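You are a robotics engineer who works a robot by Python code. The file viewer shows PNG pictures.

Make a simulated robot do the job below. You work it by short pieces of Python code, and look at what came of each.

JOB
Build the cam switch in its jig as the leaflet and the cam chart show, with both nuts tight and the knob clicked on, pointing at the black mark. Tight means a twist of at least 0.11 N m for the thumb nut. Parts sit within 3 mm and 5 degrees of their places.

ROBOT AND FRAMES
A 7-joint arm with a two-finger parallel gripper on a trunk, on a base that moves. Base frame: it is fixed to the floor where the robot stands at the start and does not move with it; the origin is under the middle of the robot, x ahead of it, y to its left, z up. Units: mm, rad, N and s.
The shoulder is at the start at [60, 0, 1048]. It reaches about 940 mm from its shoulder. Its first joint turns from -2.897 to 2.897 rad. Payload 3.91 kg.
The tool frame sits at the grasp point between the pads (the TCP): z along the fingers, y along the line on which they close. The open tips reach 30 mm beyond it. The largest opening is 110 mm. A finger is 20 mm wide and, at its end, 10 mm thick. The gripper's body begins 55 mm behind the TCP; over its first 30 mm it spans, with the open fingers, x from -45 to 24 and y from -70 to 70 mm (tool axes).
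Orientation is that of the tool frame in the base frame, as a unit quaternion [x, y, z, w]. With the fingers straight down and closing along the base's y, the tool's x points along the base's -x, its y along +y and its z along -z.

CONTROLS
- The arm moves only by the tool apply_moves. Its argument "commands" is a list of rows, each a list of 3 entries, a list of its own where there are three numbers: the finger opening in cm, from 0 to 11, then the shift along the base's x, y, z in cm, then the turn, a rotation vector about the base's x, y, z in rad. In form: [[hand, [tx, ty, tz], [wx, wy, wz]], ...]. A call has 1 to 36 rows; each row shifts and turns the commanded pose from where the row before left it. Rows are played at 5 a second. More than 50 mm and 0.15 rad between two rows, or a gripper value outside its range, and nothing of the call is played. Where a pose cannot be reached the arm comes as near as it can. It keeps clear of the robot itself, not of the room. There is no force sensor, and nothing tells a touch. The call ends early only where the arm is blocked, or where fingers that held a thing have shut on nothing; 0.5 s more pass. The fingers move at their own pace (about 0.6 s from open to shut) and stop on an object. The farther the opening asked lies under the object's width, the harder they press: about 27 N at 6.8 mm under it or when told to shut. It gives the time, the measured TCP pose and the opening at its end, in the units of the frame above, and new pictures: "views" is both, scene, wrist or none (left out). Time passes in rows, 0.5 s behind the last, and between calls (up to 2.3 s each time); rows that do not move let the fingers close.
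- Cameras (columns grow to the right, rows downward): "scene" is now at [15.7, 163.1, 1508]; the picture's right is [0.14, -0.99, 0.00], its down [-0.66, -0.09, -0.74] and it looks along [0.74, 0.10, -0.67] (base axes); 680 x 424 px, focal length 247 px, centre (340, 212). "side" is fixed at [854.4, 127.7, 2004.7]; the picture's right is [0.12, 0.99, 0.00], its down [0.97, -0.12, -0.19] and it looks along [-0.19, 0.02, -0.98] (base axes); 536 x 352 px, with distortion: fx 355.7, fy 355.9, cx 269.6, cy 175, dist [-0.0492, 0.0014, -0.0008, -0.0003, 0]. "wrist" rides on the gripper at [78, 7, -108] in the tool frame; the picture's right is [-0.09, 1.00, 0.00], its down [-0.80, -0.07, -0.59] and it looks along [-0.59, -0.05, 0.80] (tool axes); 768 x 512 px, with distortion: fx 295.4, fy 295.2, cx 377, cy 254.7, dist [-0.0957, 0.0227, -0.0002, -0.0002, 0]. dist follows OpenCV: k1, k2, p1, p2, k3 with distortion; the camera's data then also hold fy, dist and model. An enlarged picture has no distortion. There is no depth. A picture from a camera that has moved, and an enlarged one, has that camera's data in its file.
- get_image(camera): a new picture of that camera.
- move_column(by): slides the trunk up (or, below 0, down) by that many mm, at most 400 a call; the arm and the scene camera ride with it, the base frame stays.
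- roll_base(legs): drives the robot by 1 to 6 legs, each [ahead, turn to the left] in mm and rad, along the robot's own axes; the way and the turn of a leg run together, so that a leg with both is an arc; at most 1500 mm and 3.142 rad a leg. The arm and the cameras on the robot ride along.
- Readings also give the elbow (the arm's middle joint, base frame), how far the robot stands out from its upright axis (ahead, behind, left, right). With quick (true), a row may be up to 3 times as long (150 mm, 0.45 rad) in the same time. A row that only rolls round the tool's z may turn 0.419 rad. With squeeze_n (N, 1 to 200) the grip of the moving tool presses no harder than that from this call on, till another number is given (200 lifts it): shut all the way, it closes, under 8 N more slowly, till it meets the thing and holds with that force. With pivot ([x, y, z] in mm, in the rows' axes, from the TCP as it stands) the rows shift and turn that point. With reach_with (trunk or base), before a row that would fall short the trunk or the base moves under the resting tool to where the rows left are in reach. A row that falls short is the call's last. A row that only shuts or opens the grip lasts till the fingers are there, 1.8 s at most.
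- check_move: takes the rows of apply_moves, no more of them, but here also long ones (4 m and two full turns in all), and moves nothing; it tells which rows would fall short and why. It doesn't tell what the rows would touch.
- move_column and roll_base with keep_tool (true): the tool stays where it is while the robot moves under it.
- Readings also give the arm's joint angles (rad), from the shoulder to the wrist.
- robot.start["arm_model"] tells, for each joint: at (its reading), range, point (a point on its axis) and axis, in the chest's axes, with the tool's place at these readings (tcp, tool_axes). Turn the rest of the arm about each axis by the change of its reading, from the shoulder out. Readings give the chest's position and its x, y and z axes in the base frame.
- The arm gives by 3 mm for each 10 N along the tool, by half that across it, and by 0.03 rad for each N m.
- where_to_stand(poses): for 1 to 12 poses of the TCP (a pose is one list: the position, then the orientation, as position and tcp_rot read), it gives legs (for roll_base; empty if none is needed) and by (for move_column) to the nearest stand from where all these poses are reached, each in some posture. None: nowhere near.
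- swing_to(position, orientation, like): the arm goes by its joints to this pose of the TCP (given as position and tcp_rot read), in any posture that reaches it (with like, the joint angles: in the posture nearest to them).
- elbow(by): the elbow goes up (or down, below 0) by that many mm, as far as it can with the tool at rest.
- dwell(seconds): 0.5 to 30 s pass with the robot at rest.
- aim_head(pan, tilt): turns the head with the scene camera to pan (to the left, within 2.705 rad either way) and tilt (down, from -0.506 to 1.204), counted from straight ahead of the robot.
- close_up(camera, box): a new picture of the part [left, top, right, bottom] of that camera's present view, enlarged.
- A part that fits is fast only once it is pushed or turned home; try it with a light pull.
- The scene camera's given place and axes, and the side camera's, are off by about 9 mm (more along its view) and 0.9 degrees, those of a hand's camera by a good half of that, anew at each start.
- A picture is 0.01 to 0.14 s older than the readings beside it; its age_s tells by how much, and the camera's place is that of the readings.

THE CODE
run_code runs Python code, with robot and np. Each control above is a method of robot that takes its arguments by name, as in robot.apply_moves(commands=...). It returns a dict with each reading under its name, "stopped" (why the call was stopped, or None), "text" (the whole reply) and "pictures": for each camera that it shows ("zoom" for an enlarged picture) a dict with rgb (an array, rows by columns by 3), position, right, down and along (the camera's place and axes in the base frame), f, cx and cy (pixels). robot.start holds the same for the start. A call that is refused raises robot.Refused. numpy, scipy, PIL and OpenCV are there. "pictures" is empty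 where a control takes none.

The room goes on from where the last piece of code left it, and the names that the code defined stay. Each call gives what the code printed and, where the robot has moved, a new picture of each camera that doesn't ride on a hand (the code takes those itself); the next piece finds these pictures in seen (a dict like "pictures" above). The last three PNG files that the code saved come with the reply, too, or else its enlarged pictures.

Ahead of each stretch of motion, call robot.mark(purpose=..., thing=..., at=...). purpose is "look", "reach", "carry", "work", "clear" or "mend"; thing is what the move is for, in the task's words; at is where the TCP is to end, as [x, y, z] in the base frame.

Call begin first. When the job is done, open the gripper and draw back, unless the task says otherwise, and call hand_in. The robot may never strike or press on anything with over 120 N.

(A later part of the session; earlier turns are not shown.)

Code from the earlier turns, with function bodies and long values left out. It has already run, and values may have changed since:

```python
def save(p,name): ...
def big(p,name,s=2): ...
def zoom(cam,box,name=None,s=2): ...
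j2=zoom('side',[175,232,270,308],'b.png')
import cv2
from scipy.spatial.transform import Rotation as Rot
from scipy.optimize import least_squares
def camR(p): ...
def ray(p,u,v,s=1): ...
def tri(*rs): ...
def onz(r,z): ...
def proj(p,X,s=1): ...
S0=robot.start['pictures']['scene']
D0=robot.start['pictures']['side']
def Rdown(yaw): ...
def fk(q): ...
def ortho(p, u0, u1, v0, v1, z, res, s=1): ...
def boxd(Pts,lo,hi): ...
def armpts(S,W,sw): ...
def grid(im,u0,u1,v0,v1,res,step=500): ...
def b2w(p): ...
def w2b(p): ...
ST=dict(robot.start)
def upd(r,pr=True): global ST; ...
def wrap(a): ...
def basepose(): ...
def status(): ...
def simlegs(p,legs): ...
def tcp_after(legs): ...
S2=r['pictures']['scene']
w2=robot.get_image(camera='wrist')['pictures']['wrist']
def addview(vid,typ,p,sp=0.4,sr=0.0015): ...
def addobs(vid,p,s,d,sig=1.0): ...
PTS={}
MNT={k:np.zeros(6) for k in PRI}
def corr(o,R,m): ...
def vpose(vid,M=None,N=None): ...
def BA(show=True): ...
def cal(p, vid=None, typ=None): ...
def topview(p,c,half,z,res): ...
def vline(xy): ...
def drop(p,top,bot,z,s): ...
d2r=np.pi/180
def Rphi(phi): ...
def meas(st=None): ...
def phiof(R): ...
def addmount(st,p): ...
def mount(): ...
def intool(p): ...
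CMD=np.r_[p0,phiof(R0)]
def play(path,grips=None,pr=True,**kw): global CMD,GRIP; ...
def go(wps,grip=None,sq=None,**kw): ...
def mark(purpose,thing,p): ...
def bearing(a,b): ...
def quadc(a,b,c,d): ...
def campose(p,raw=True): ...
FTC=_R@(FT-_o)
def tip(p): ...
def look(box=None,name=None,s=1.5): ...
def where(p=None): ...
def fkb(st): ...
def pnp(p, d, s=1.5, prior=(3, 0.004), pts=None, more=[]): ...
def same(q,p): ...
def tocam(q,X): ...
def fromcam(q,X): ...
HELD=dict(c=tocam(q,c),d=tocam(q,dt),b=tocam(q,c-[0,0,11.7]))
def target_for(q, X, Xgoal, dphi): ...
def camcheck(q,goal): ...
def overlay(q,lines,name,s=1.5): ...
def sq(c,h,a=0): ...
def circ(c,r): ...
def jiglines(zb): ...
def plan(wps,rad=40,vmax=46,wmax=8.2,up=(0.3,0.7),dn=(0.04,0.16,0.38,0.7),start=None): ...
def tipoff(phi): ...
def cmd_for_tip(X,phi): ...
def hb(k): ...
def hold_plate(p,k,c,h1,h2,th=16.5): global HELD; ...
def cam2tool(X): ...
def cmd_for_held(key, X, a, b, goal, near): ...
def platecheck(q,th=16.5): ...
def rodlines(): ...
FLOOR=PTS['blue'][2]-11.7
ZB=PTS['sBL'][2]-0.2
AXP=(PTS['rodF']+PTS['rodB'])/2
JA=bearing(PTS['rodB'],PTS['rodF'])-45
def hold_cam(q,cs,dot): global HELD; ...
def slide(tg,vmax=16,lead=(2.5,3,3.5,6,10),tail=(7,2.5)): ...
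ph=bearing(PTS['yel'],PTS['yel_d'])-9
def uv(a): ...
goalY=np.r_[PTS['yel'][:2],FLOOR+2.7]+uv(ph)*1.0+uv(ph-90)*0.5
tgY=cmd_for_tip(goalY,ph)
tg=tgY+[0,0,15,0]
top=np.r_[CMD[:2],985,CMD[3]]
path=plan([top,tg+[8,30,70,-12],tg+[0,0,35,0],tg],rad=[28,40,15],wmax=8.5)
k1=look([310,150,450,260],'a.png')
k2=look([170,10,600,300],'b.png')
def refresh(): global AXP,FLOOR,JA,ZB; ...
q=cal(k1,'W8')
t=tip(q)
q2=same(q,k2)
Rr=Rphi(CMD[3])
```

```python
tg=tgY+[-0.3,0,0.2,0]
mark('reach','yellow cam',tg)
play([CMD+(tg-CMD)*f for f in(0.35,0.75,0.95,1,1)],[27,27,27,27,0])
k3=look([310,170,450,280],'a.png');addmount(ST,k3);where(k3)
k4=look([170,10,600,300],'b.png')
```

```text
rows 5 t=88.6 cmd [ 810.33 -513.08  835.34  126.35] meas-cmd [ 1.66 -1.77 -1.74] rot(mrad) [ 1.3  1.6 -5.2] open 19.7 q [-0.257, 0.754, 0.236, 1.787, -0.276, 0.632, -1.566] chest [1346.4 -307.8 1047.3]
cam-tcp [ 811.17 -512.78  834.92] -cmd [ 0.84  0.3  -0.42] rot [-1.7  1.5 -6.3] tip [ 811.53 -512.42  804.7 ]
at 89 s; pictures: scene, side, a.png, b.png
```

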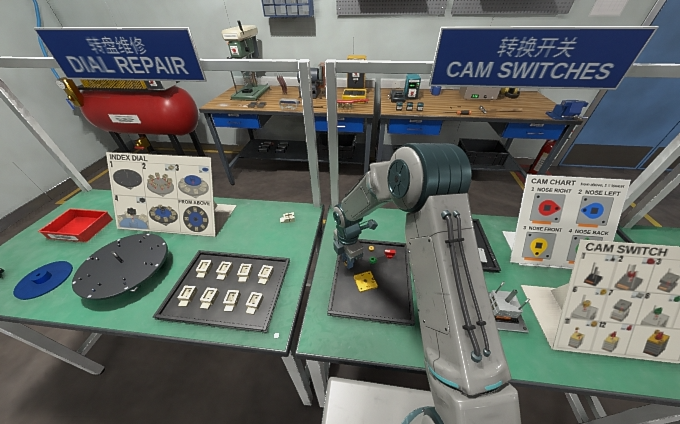

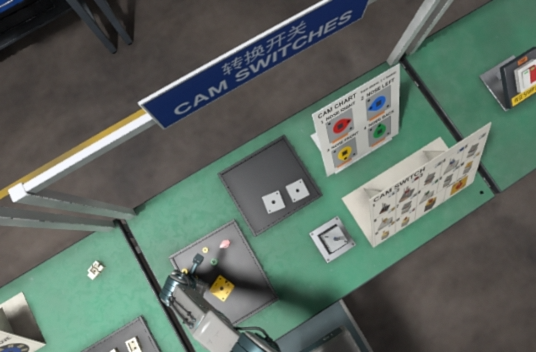

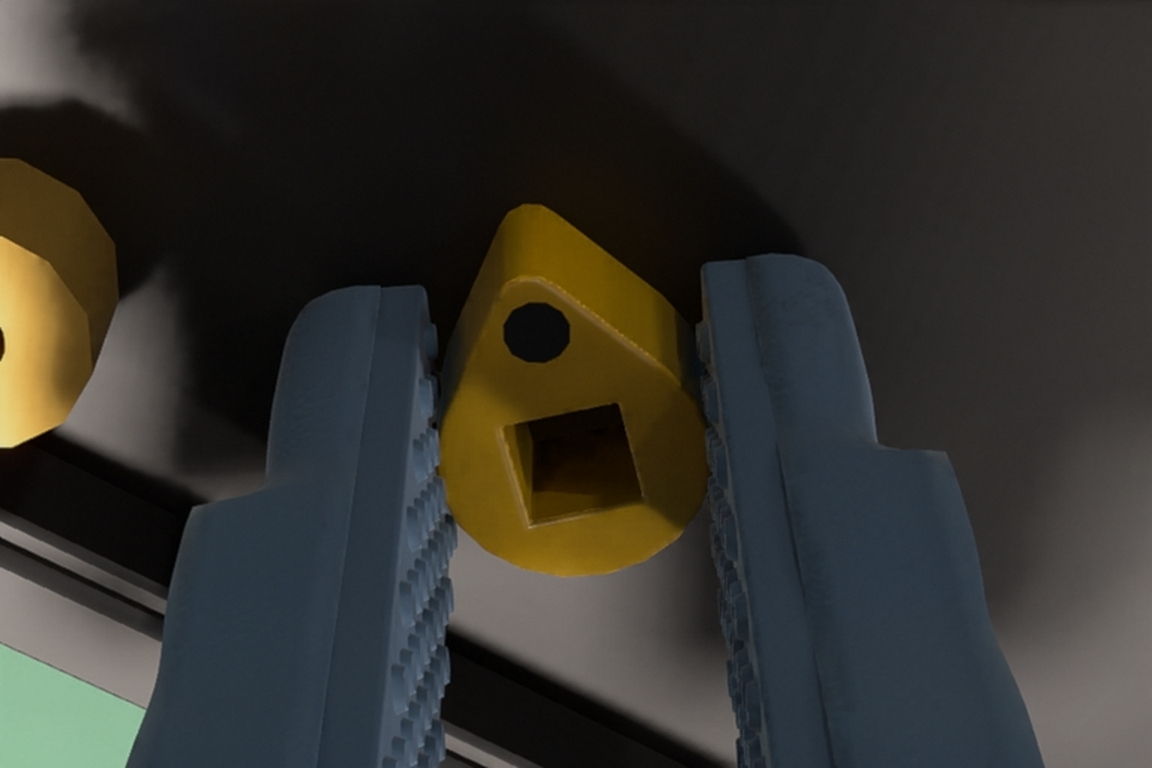

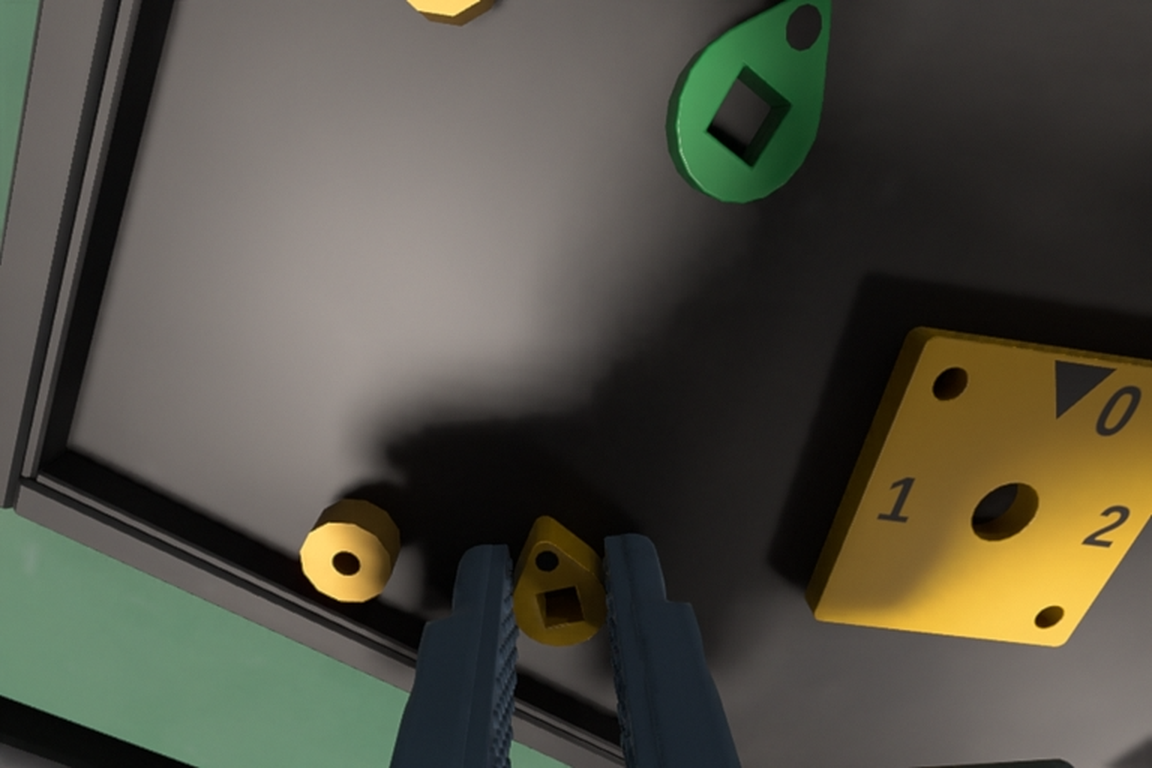

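```python
q=pnp(k4,dict(green=quadc((746,66),(791,105),(753,168),(707,131)),green_d=(804,27),face=(1005,511.5),face_1=(950,384),face_2=(1049,616.5),nut2=(345.5,563.5)),prior=(1,0.0015))
hold_cam(same(q,k3),[(503,428),(618,402),(644,501),(531,526)],(536.5,332.5))
Dq=cal(D0,'D');Cq=cal(S2,'C');Wq=cal(w2,'W0');Aq=cal(S0,'A')
print('leaflet corners',tri(ray(Dq,738,398,2),ray(Aq,609,314,2)),tri(ray(Dq,746,493,2),ray(Cq,1107,698,2),ray(Wq,429,220,1.5)))
def approach(wps,rad,last=(8,5,3,1.5),**kw):
    # flowing path that ends in a slow vertical run
    tg=np.array(wps[-1],float);h=sum(last)
    p=plan(list(wps[:-1])+[tg+[0,0,h,0]],rad=rad,dn=(0.3,0.55,0.8),**kw)
    return np.vstack([p,[tg+[0,0,h-z,0] for z in np.cumsum(last)]])
OFF=np.array([0.0,0.0,-0.6])
tg=cmd_for_held('b',np.r_[AXP[:2]-[0.1,0.2],PTS['shaft'][2]+4],'c','d',JA,0)+[0,0,0,0.15];print(tg)
mark('carry','yellow cam',tg)
play(approach([CMD+[0,3,60,0],tg+[-12,-70,42,10],tg+[0,0,42,0],tg],rad=[35,30,25],wmax=8.5))
k1=look([310,170,450,280],'a.png');addmount(ST,k1);where(k1)
k2=look([250,70,520,290],'b.png')
```

```text
pnp corr [ 2.68 -0.9   1.61 -0.25  2.63 -2.35] res 4.4
c [ 814.71  -511.654  813.377] nose 135.24457235569136 sides [8.938 8.707 8.907 8.837] dot 11.516023668397148 tip-part [ -0.428   0.618 -10.476]
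leaflet corners (array([ 873.945,   45.921, 1066.156]), [0.4, 0.4]) (array([1025.847,   47.498,  799.811]), [1.5, 1.2, 1.3])
[934.072 -56.27  948.931  -8.983]
rows 24 t=93.9 cmd [934.07 -56.27 948.93  -8.98] meas-cmd [ 0.33  0.51 -0.33] rot(mrad) [-0.6 -1.9 -2.4] open 19.7 q [0.29, 0.387, -0.368, 2.049, 0.202, 0.74, -0.642] chest [1346.1 -307.7 1047.6]
cam-tcp [935.17 -55.02 946.7 ] -cmd [ 1.1   1.25 -2.23] rot [-0.7  0.9 -4. ] tip [935.17 -55.59 916.41]
at 94 s; pictures: scene, side, a.png, b.png
```

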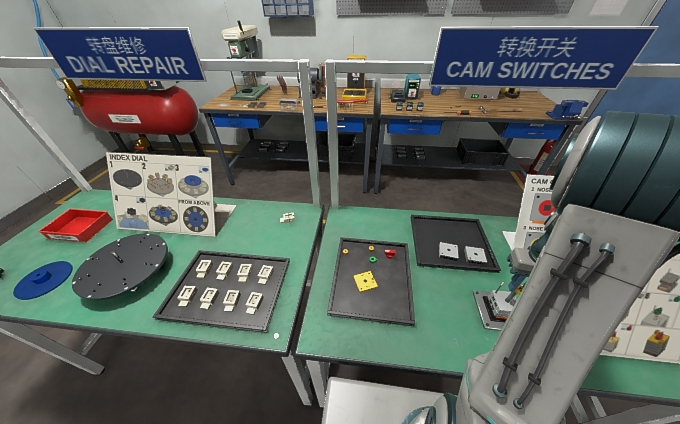

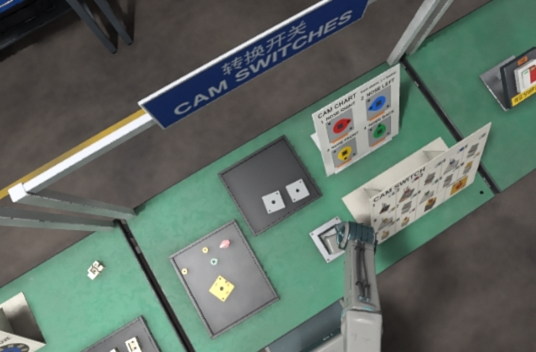

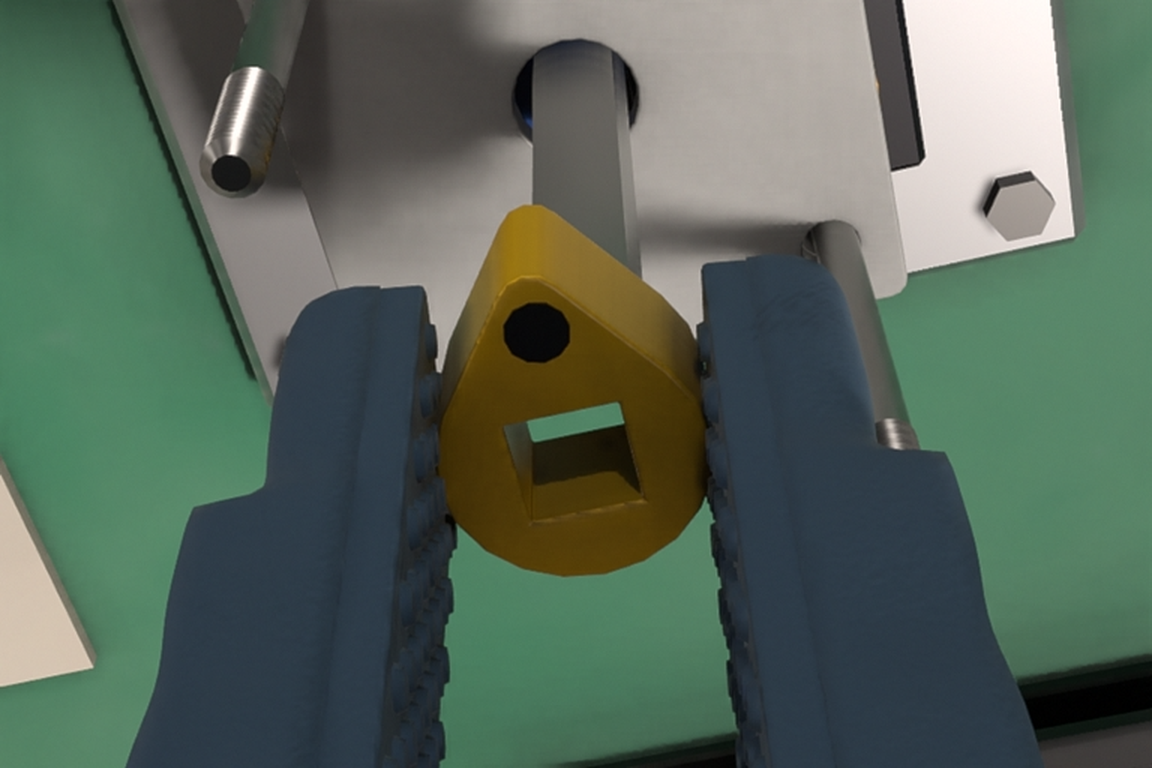

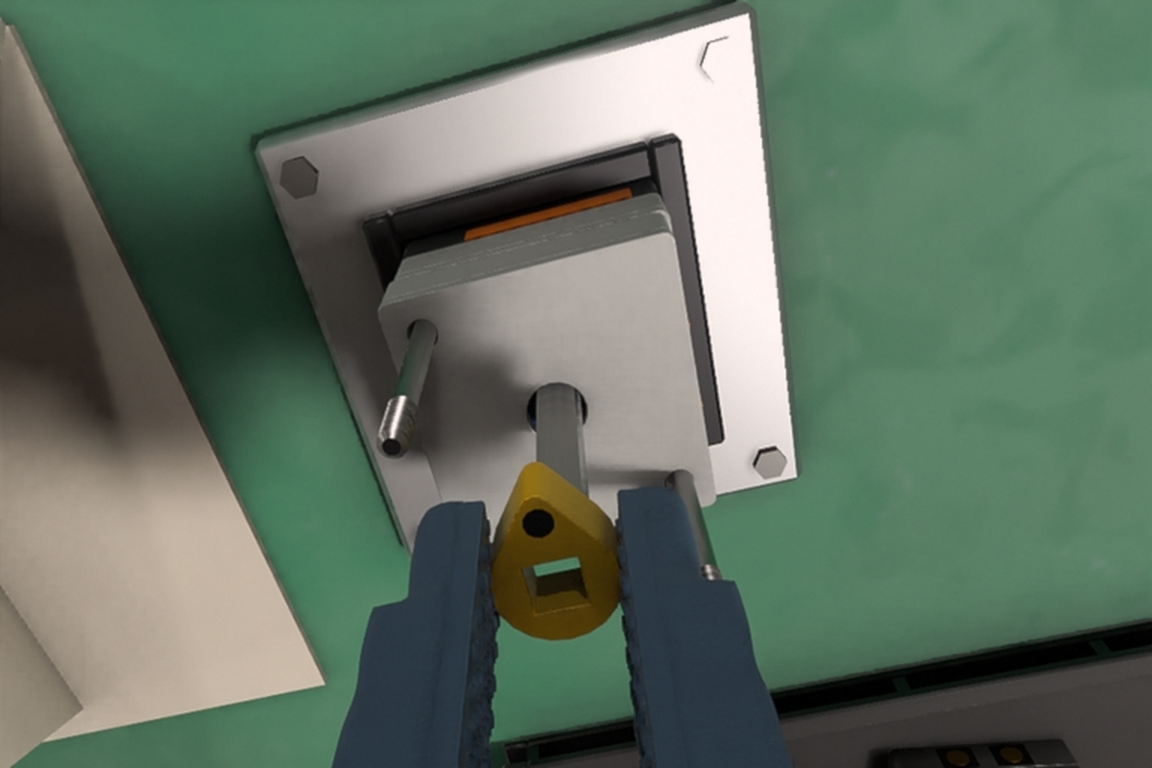

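```python
n2=zoom('side',[175,232,270,308]);m2=zoom('scene',[330,240,415,302],'b.png',1.6)
def diffim(a,b,name,s=2):
    A=cv2.cvtColor(a['rgb'].astype(np.uint8),cv2.COLOR_RGB2GRAY);Bq=cv2.cvtColor(b['rgb'].astype(np.uint8),cv2.COLOR_RGB2GRAY)
    big(dict(rgb=np.dstack([A,Bq,Bq])),name,s)
diffim(j2,n2,'a.png');big(n2,'c.png',2)
def pnp2(p,d,more=[],s=1.5,prior=(10,10,1,0.0015,0.0015,0.1),pts=None):
    # like pnp, but with priors along the bench axes (free planar shift and yaw)
    pts=pts or PTS;q=cal(p,typ='wrist');o0,R0=q['position'],camR(q)
    X=[];xy=[];sg=[]
    for pp,dd in [(p,d)]+more:
        for k,(u,v) in dd.items():
            X.append(pts[k]);xy.append((((u+.5)/s-.5-pp['cx'])/pp['f'],((v+.5)/s-.5-pp['cy'])/pp['f']));sg.append(np.hypot(0.6/pp['f'],0.1/np.linalg.norm(pts[k]-o0)))
    X=np.array(X);xy=np.array(xy);sg=np.array(sg)[:,None];sc=np.array(prior)
    f=lambda m:(o0+m[:3],R0@Rot.from_rotvec(m[3:]).as_matrix().T)
    def res(m):
        o,R=f(m*sc);c=(X-o)@R.T;return np.r_[((c[:,:2]/c[:,2:]-xy)/sg).ravel(),m]
    r=least_squares(res,np.zeros(6));o,R=f(r.x*sc)
    print(' pnp2 corr',(r.x*sc*[1,1,1,1e3,1e3,1e3]).round(2),'res',np.abs(r.fun[:-6]).max().round(1))
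    q.update(position=o,right=R[0],down=R[1],along=R[2]);return q
qq=pnp2(k4,dict(green=quadc((746,66),(791,105),(753,168),(707,131)),green_d=(804,27),face=(1005,511.5),face_1=(950,384),face_2=(1049,616.5),nut2=(345.5,563.5)))
hold_cam(same(qq,k3),[(503,427),(619,402),(644,500),(531,525)],(536.5,332.5))
```

```text
pnp2 corr [ 2.49  1.11 -1.78  0.08 -0.14  5.65] res 4.0
c [ 814.848 -511.613  813.377] nose 135.54145485323934 sides [8.931 8.757 8.8   8.836] dot 11.454365689450919 tip-part [ -0.422   0.559 -10.459]
at 94 s; pictures: b.png, a.png, c.png
```

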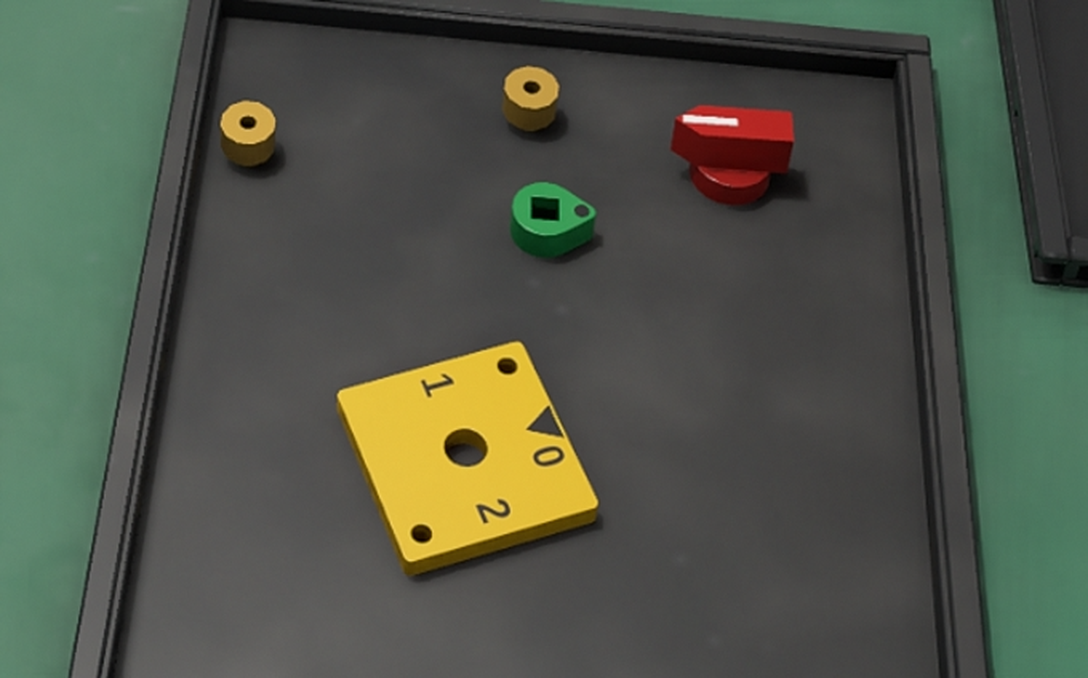

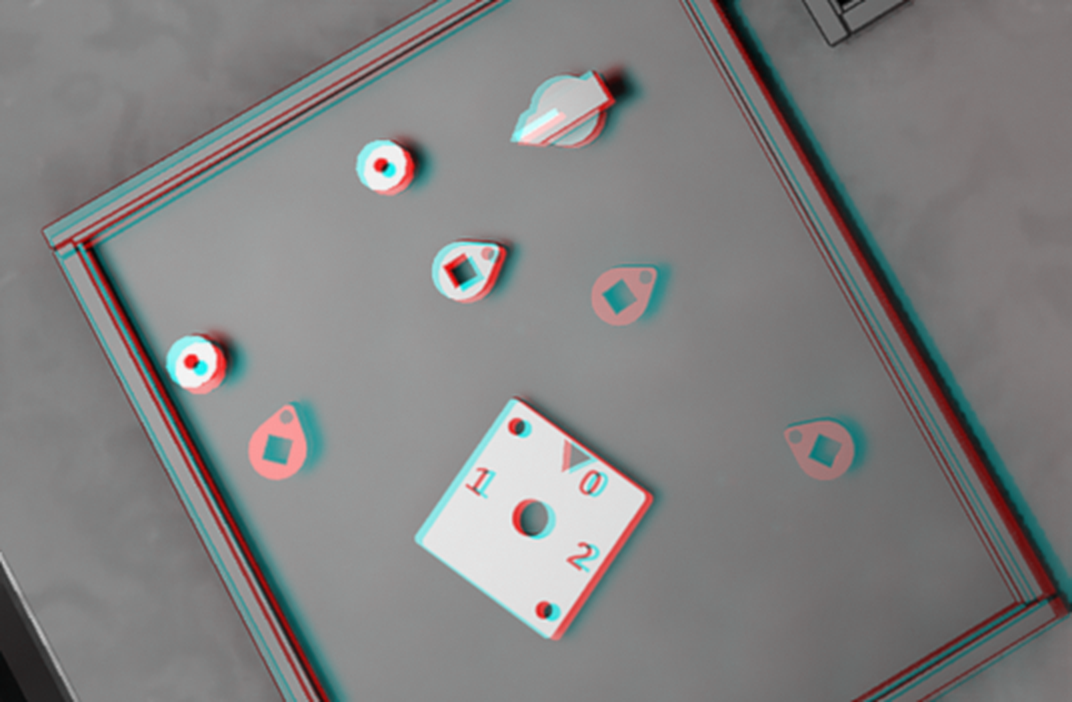

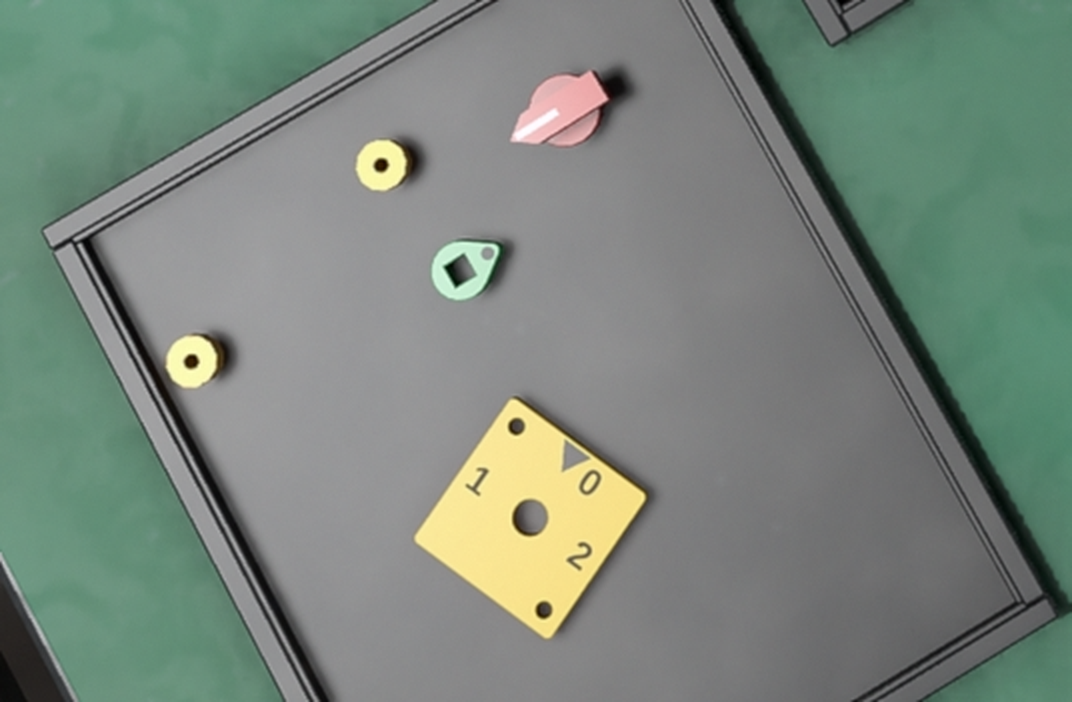

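```python
qq=pnp2(k4,dict(green=quadc((746,66),(791,105),(753,168),(707,131)),green_d=(804,27),face=(1005,511.5),face_1=(950,384),face_2=(1049,616.5),nut2=(345.5,563.5)),prior=(10,10,10,0.05,0.05,0.1))
hold_cam(same(qq,k3),[(503,427),(619,402),(644,500),(531,525)],(536.5,332.5))
T=intool(k1);ft=cam2tool(FTC);print('ft',ft)
def outline(dz,dot,tail,noseb,cs):
    zt=ft[2]-dz;d=onz(ray(T,*dot,1.5),zt);t=onz(ray(T,*tail,1.5),zt);n=onz(ray(T,*noseb,1.5),zt+11.7);c=np.mean([onz(ray(T,*x,1.5),zt) for x in cs],0)
    print(dz,'c',c.round(2),'dot-c',np.linalg.norm(d-c).round(2),'tail',(c[0]-t[0]).round(2),'nose',(n[0]-c[0]).round(2),'len',(n[0]-t[0]).round(2))
outline(9.145,(558.5,304.5),(575,553),(553,177),[(508,395),(629,383),(638,487),(518,497)])
for dz in(8.7,9.6,10.5): outline(dz,(536.5,332.5),(575,576),(527,205),[(503,427),(619,402),(644,500),(531,525)])
q=pnp(k1,dict(boltBL=(1021.5,210)),more=[(k2,dict(boltFR=(298,178)))],prior=(1,0.0015))
e=camcheck(q,0);sh=onz(ray(q,231,173,1.5),PTS['rodF'][2])-PTS['rodF'];print('base shift',sh,'off',tip(q)-CMD[:3]-tipoff(CMD[3]))
overlay(q,jiglines(ZB+33)+rodlines()+[(sq(fromcam(q,HELD[k]),4.45),(255,0,255)) for k in 'cb'],'a.png')
zoom('scene',[485,266,535,306],'b.png',1.6);
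```

```text
pnp2 corr [  2.11   2.59  -2.48 -10.17  -4.11   4.47] res 3.7
c [ 814.959 -511.598  813.377] nose 135.38956318836338 sides [9.002 8.772 8.867 8.858] dot 11.534230431305362 tip-part [ -0.444   0.554 -10.282]
ft [ 0.112  0.537 30.292]
9.145 c [ 0.61  0.56 21.15] dot-c 11.51 tail 10.13 nose 16.02 len 26.16
8.7 c [-1.7   0.46 21.59] dot-c 11.61 tail 10.33 nose 16.02 len 26.35
9.6 c [-1.13  0.49 20.69] dot-c 11.53 tail 10.26 nose 15.87 len 26.13
10.5 c [-0.57  0.53 19.79] dot-c 11.45 tail 10.19 nose 15.73 len 25.91
 pnp corr [ 0.01  1.42  0.48 -0.8   0.25 -0.52] res 0.5
bottom-shaft [-0.45  1.4   2.61] top-shaft [-0.55  1.48 14.31] rodmid-shaft [0.01 0.08 1.39] angle err 0.04 tip-cmd [ -0.41   1.01 -32.01]
base shift [ 0.073 -0.568  0.   ] off [-0.433  1.558 -1.718]
at 94 s; pictures: a.png, b.png
```

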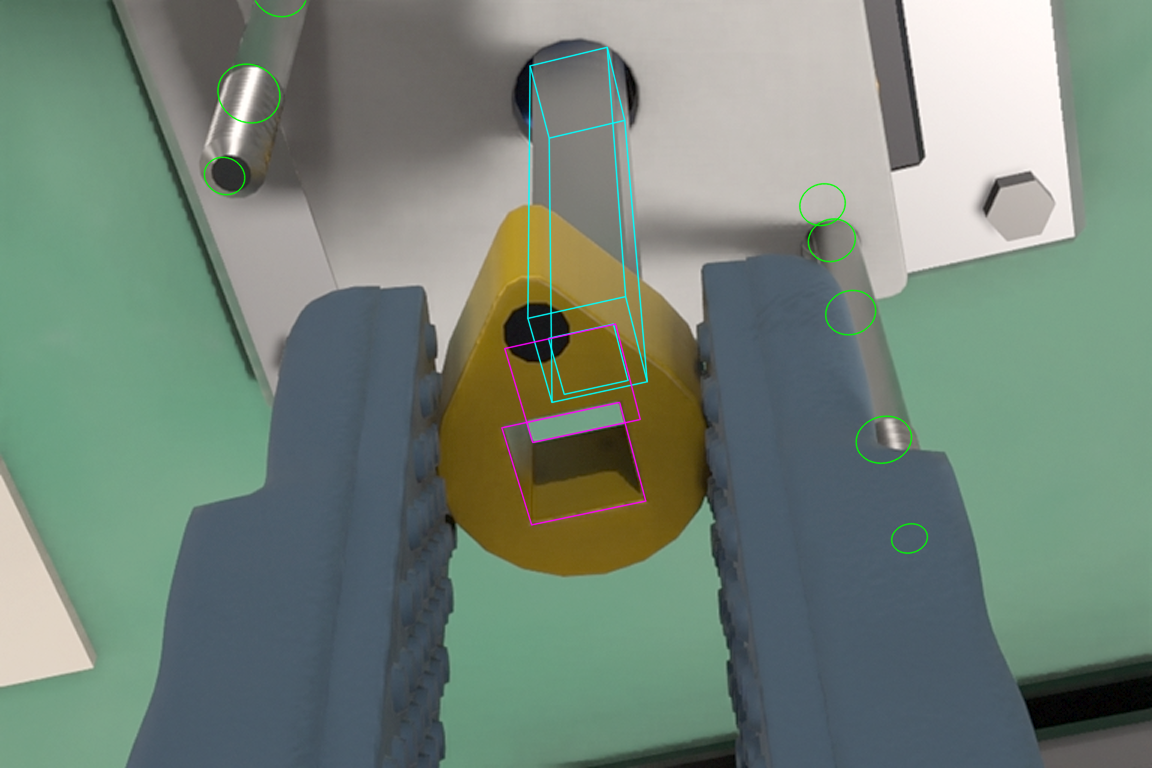

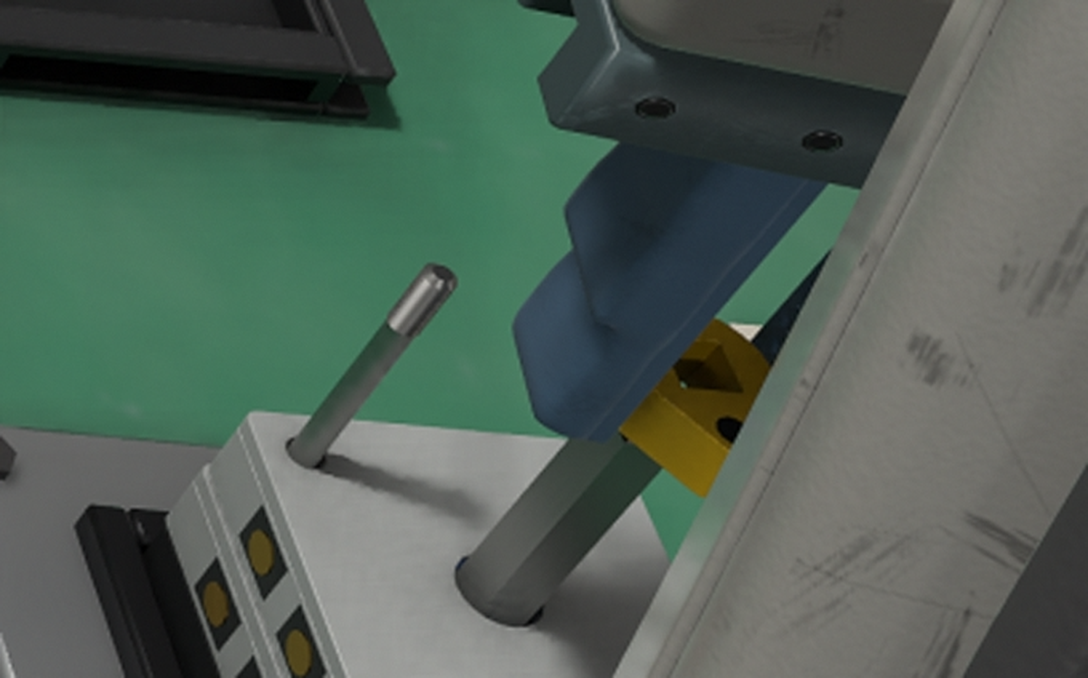

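```python
tg=CMD+[0.3,-1.2,-16,0]
mark('carry','yellow cam',tg)
play([CMD+[0.3,-1.2,-z,0] for z in(0.7,2.5,5,8,12.5,16)])
k1=look([310,170,450,280],'a.png');addmount(ST,k1);where(k1)
k2=look([250,70,520,290],'b.png')
```

```text
rows 6 t=95.3 cmd [934.37 -57.47 932.93  -8.98] meas-cmd [ 0.92 -0.45 -0.93] rot(mrad) [-1.1 -3.8 -2.4] open 19.7 q [0.298, 0.414, -0.354, 2.065, 0.218, 0.7, -0.654] chest [1346.  -307.6 1047.6]
cam-tcp [935.09 -57.32 932.11] -cmd [ 0.72  0.15 -0.82] rot [-2.  -1.3 -4.3] tip [935.15 -57.91 901.83]
at 95 s; pictures: scene, side, a.png, b.png
```

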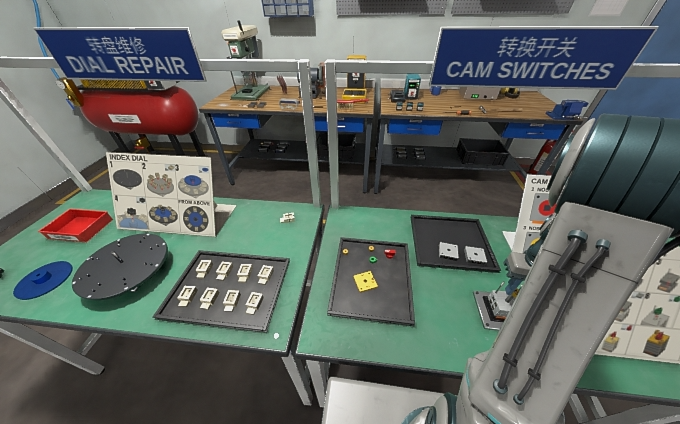

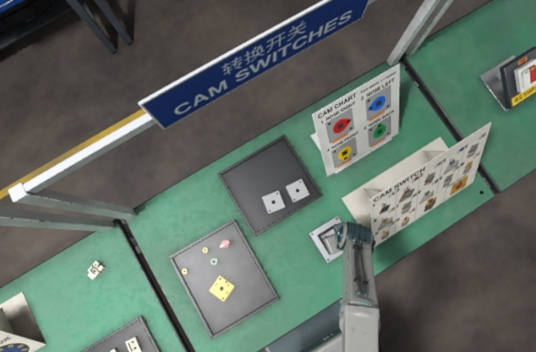

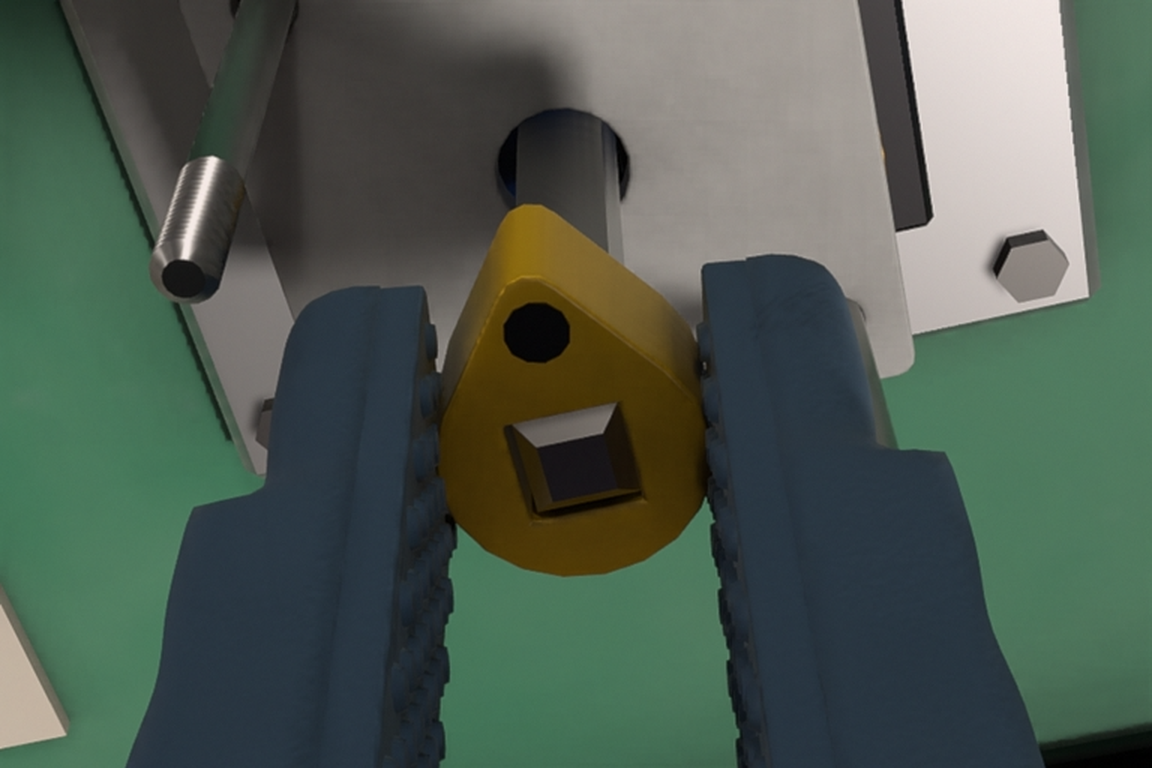

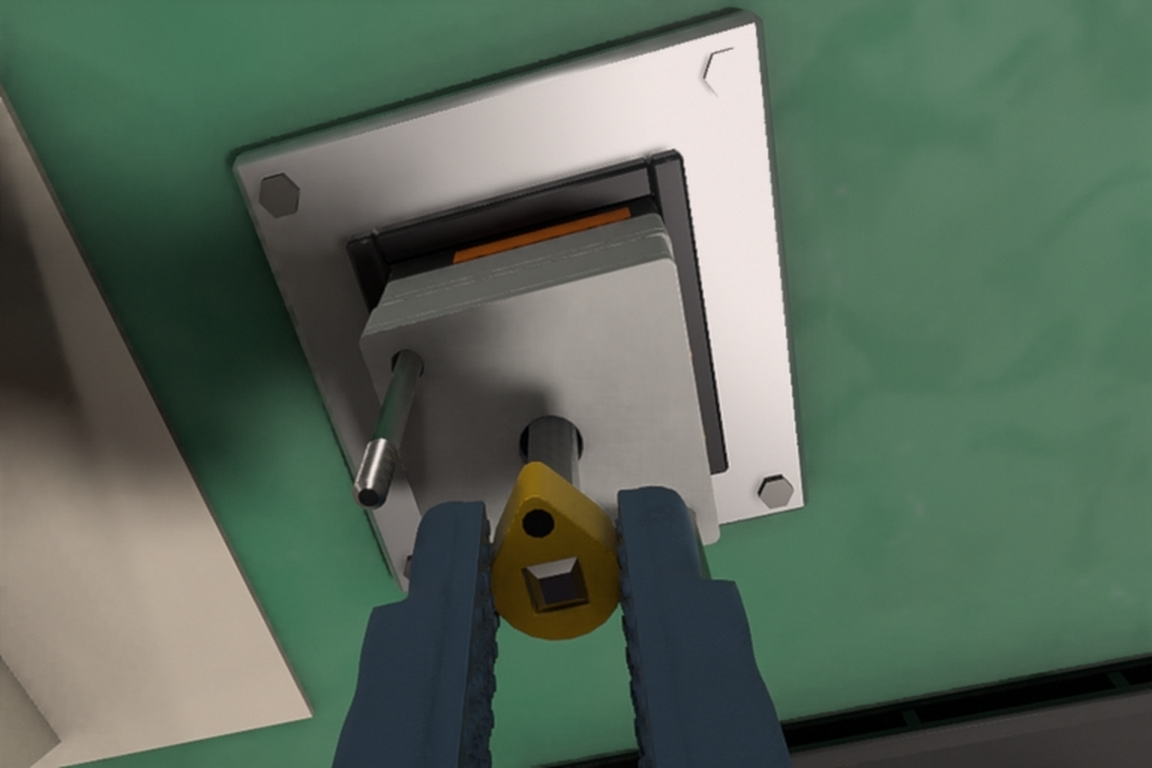

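```python
q=pnp(k1,dict(boltBL=(1033.5,271)),more=[(k2,dict(boltFR=(278.5,196.5)))],prior=(1,0.0015))
e=camcheck(q,0);sh=onz(ray(q,183,278,1.5),PTS['rodF'][2])-PTS['rodF'];print('base shift',sh,'off',tip(q)-CMD[:3]-tipoff(CMD[3]))
tg=CMD+[0,0.2,ZB+33+1.3-fromcam(q,HELD['b'])[2],0]
mark('carry','yellow cam',tg)
slide(tg,lead=(5,10),tail=(7,3,1))
k1=look([310,170,450,280],'a.png');addmount(ST,k1);where(k1)
zoom('scene',[475,276,535,326],'b.png',1.4);
```

```text
pnp corr [-0.85  0.9   0.97 -0.43 -0.12 -1.12] res 0.9
bottom-shaft [ -0.06  -0.07 -12.72] top-shaft [-0.19  0.02 -1.02] rodmid-shaft [0.01 0.08 1.39] angle err 0.03 tip-cmd [ -0.32   0.74 -31.34]
base shift [-0.031 -0.357  0.   ] off [-0.341  1.268 -1.049]
rows 6 t=96.7 cmd [934.37 -57.27 892.13  -8.98] meas-cmd [-0.04 -1.31 -0.13] rot(mrad) [ 0.   0.  -2.4] open 19.7 q [0.332, 0.496, -0.316, 2.086, 0.265, 0.597, -0.691] chest [1346.4 -307.8 1047.7]
cam-tcp [932.99 -58.23 891.18] -cmd [-1.38 -0.96 -0.95] rot [-1.1  0.3 -4. ] tip [932.94 -58.78 860.87]
at 97 s; pictures: scene, side, a.png, b.png
```

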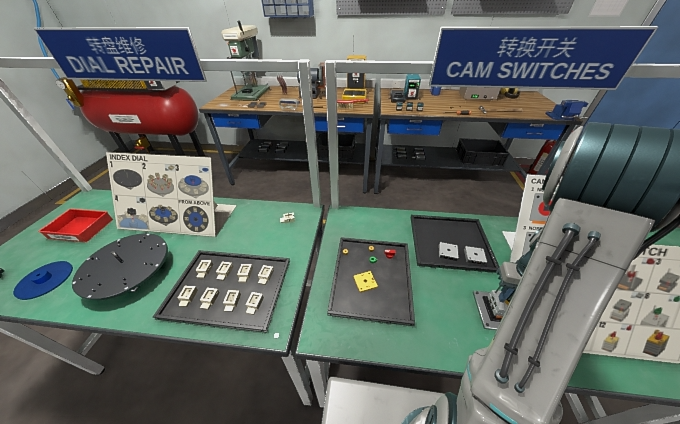

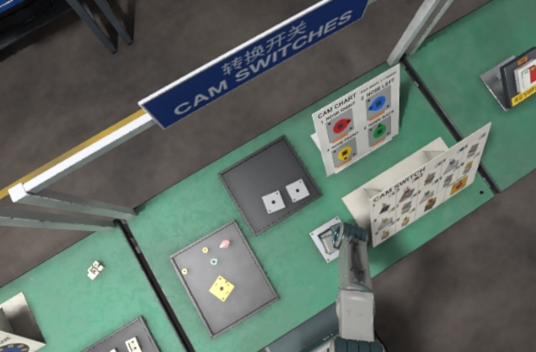

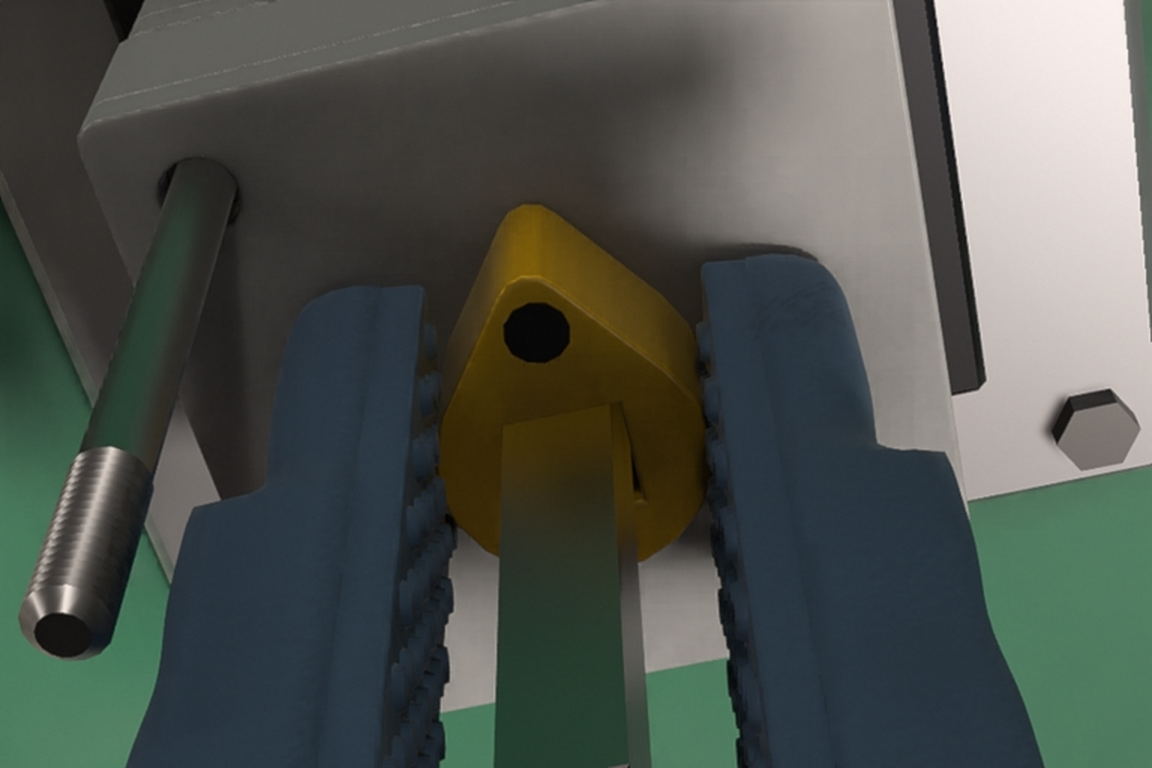

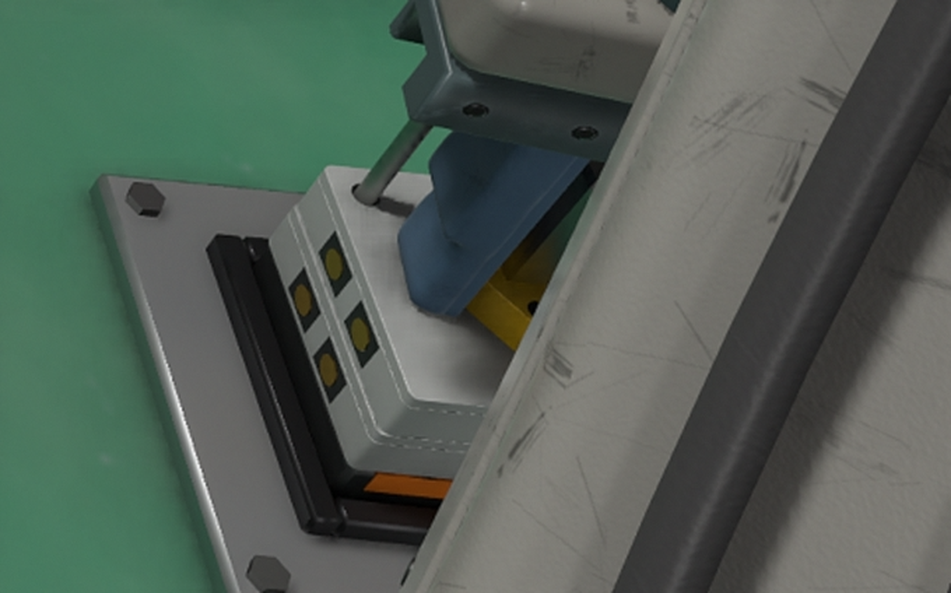

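```python
mark('clear','yellow cam',CMD)
play([CMD],[28])
look([310,170,450,280],'c.png',1.0)
OFF=np.array([0.6,0.2,-0.6])
tg=cmd_for_tip([*PTS['pD'][:2],FLOOR+7],hb('pD')-135);print(tg)
mark('reach','grey plate',tg)
top=np.r_[CMD[:2],985,CMD[3]]
path=plan([top,tg+[20,5,80,0],tg+[0,0,40,0],tg],rad=[28,50,20])
play(path,[28 if (x[2]<955 and x[0]>900) else 71 for x in path])
k1=look([270,140,490,300],'a.png');addmount(ST,k1);where(k1)
zoom('side',[300,215,365,265],'b.png',1.5);
```

```text
rows 1 t=97.3 cmd [934.37 -57.27 892.13  -8.98] meas-cmd [ 0.44 -1.96 -0.03] rot(mrad) [ 0.   0.  -2.4] open 27.6 q [0.333, 0.492, -0.314, 2.089, 0.267, 0.595, -0.693] chest [1346.3 -307.8 1047.6]
[ 726.283 -159.44   839.595   -9.634]
rows 12 t=100.0 cmd [ 726.28 -159.44  839.6    -9.63] meas-cmd [-0.01 -2.05 -1.9 ] rot(mrad) [-0.6 -1.9 -3.2] open 70.9 q [0.063, 0.862, -0.26, 1.539, 0.279, 0.778, -0.286] chest [1345.7 -308.6 1047. ]
cam-tcp [ 727.86 -160.69  837.61] -cmd [ 1.58 -1.25 -1.98] rot [ 1.8 -1.5 -1.8] tip [ 727.92 -161.11  807.29]
at 100 s; pictures: scene, side, c.png, a.png, b.png
```

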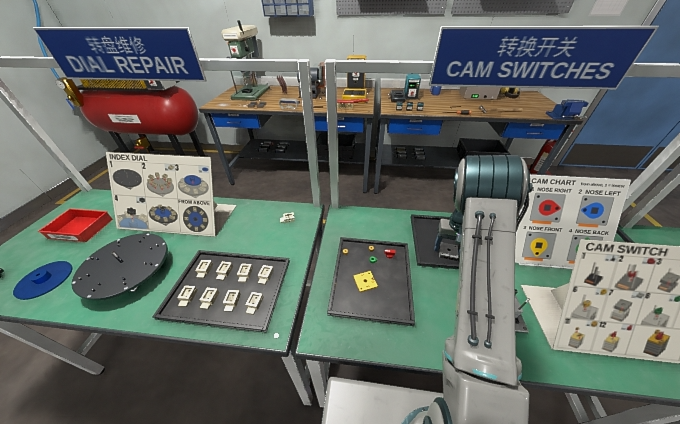

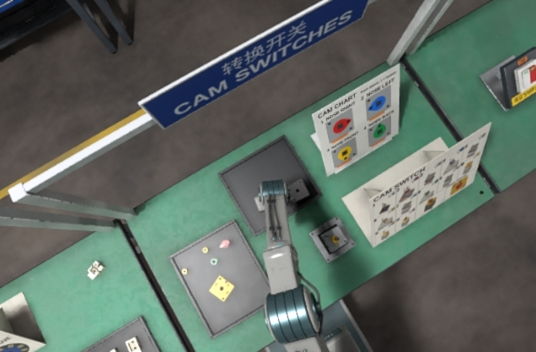

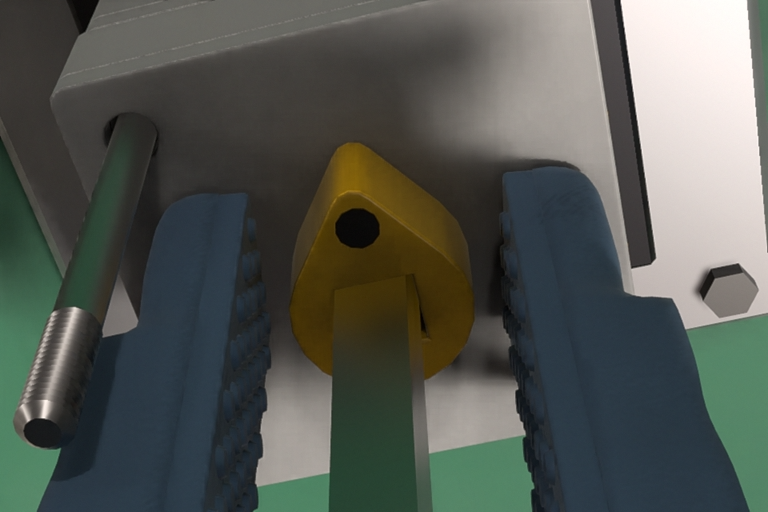

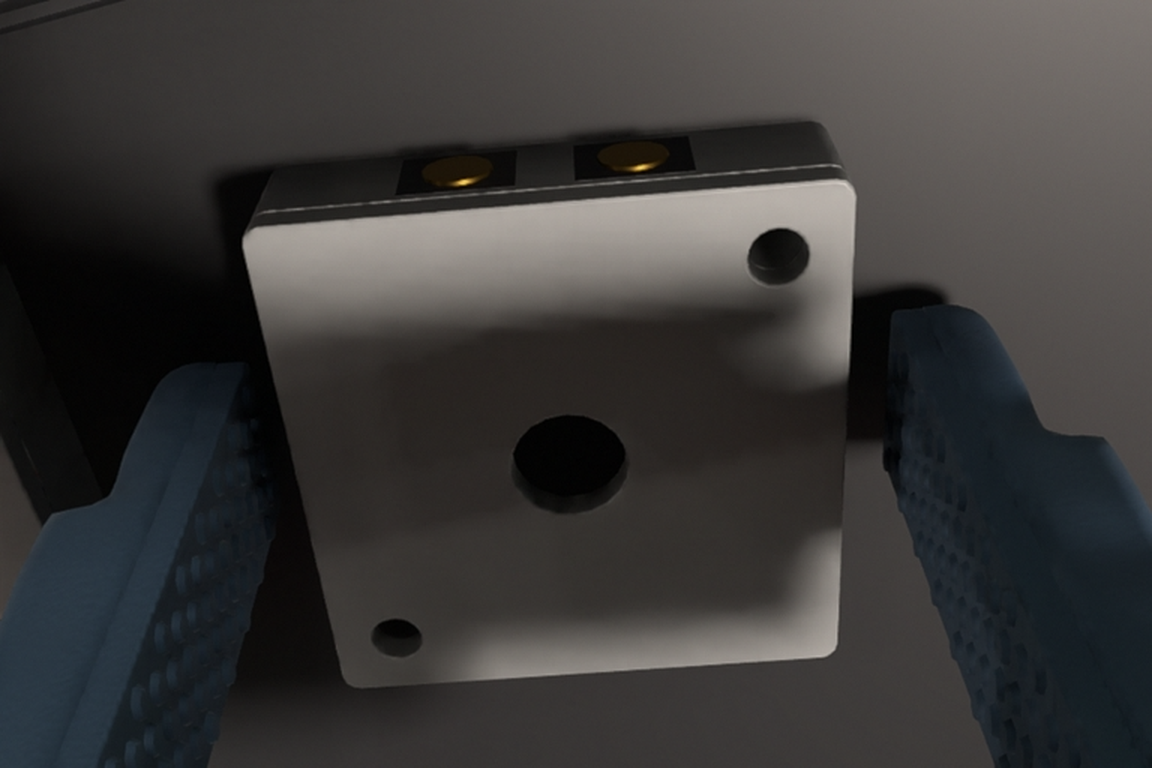

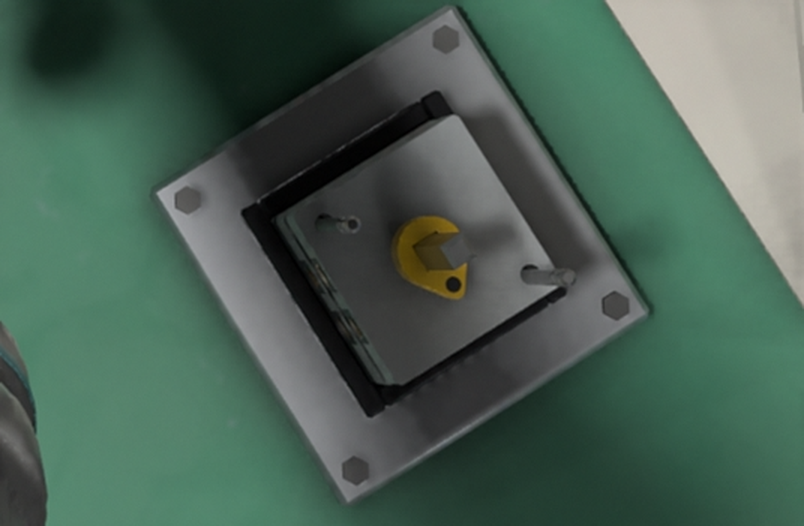

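```python
def look(box=None,name=None,s=1.5,g=0.7):
    p=robot.get_image(camera='wrist')['pictures']['wrist'] if box is None else zoom('wrist',box)
    if name: big(dict(rgb=255*(np.asarray(p['rgb'])/255.)**g),name,s)
    return p
q=pnp(k1,dict(pD=(570,465),pD_1=(778,257.5),pD_2=(397,638)),prior=(1,0.0015));print(tip(q)-PTS['pD'],'off',tip(q)-CMD[:3]-tipoff(CMD[3]))
mark('reach','grey plate',CMD)
play([CMD],[0])
k3=look([270,140,490,300],'a.png');addmount(ST,k3);where(k3)
```

```text
pnp corr [-0.59  0.83  0.33 -0.29 -0.13 -0.12] res 0.2
[  0.358  -0.534 -10.755] off [ 0.902 -0.366 -1.75 ]
rows 1 t=100.9 cmd [ 726.28 -159.44  839.6    -9.63] meas-cmd [ 0.08 -2.1  -2.1 ] rot(mrad) [-0.6 -1.9 -3.2] open 59.6 q [0.063, 0.862, -0.26, 1.539, 0.279, 0.778, -0.286] chest [1345.8 -308.6 1047. ]
cam-tcp [ 727.93 -160.85  837.44] -cmd [ 1.64 -1.41 -2.16] rot [ 2.1 -1.3 -1.8] tip [ 728.04 -161.24  807.11]
at 101 s; pictures: scene, side, a.png
```

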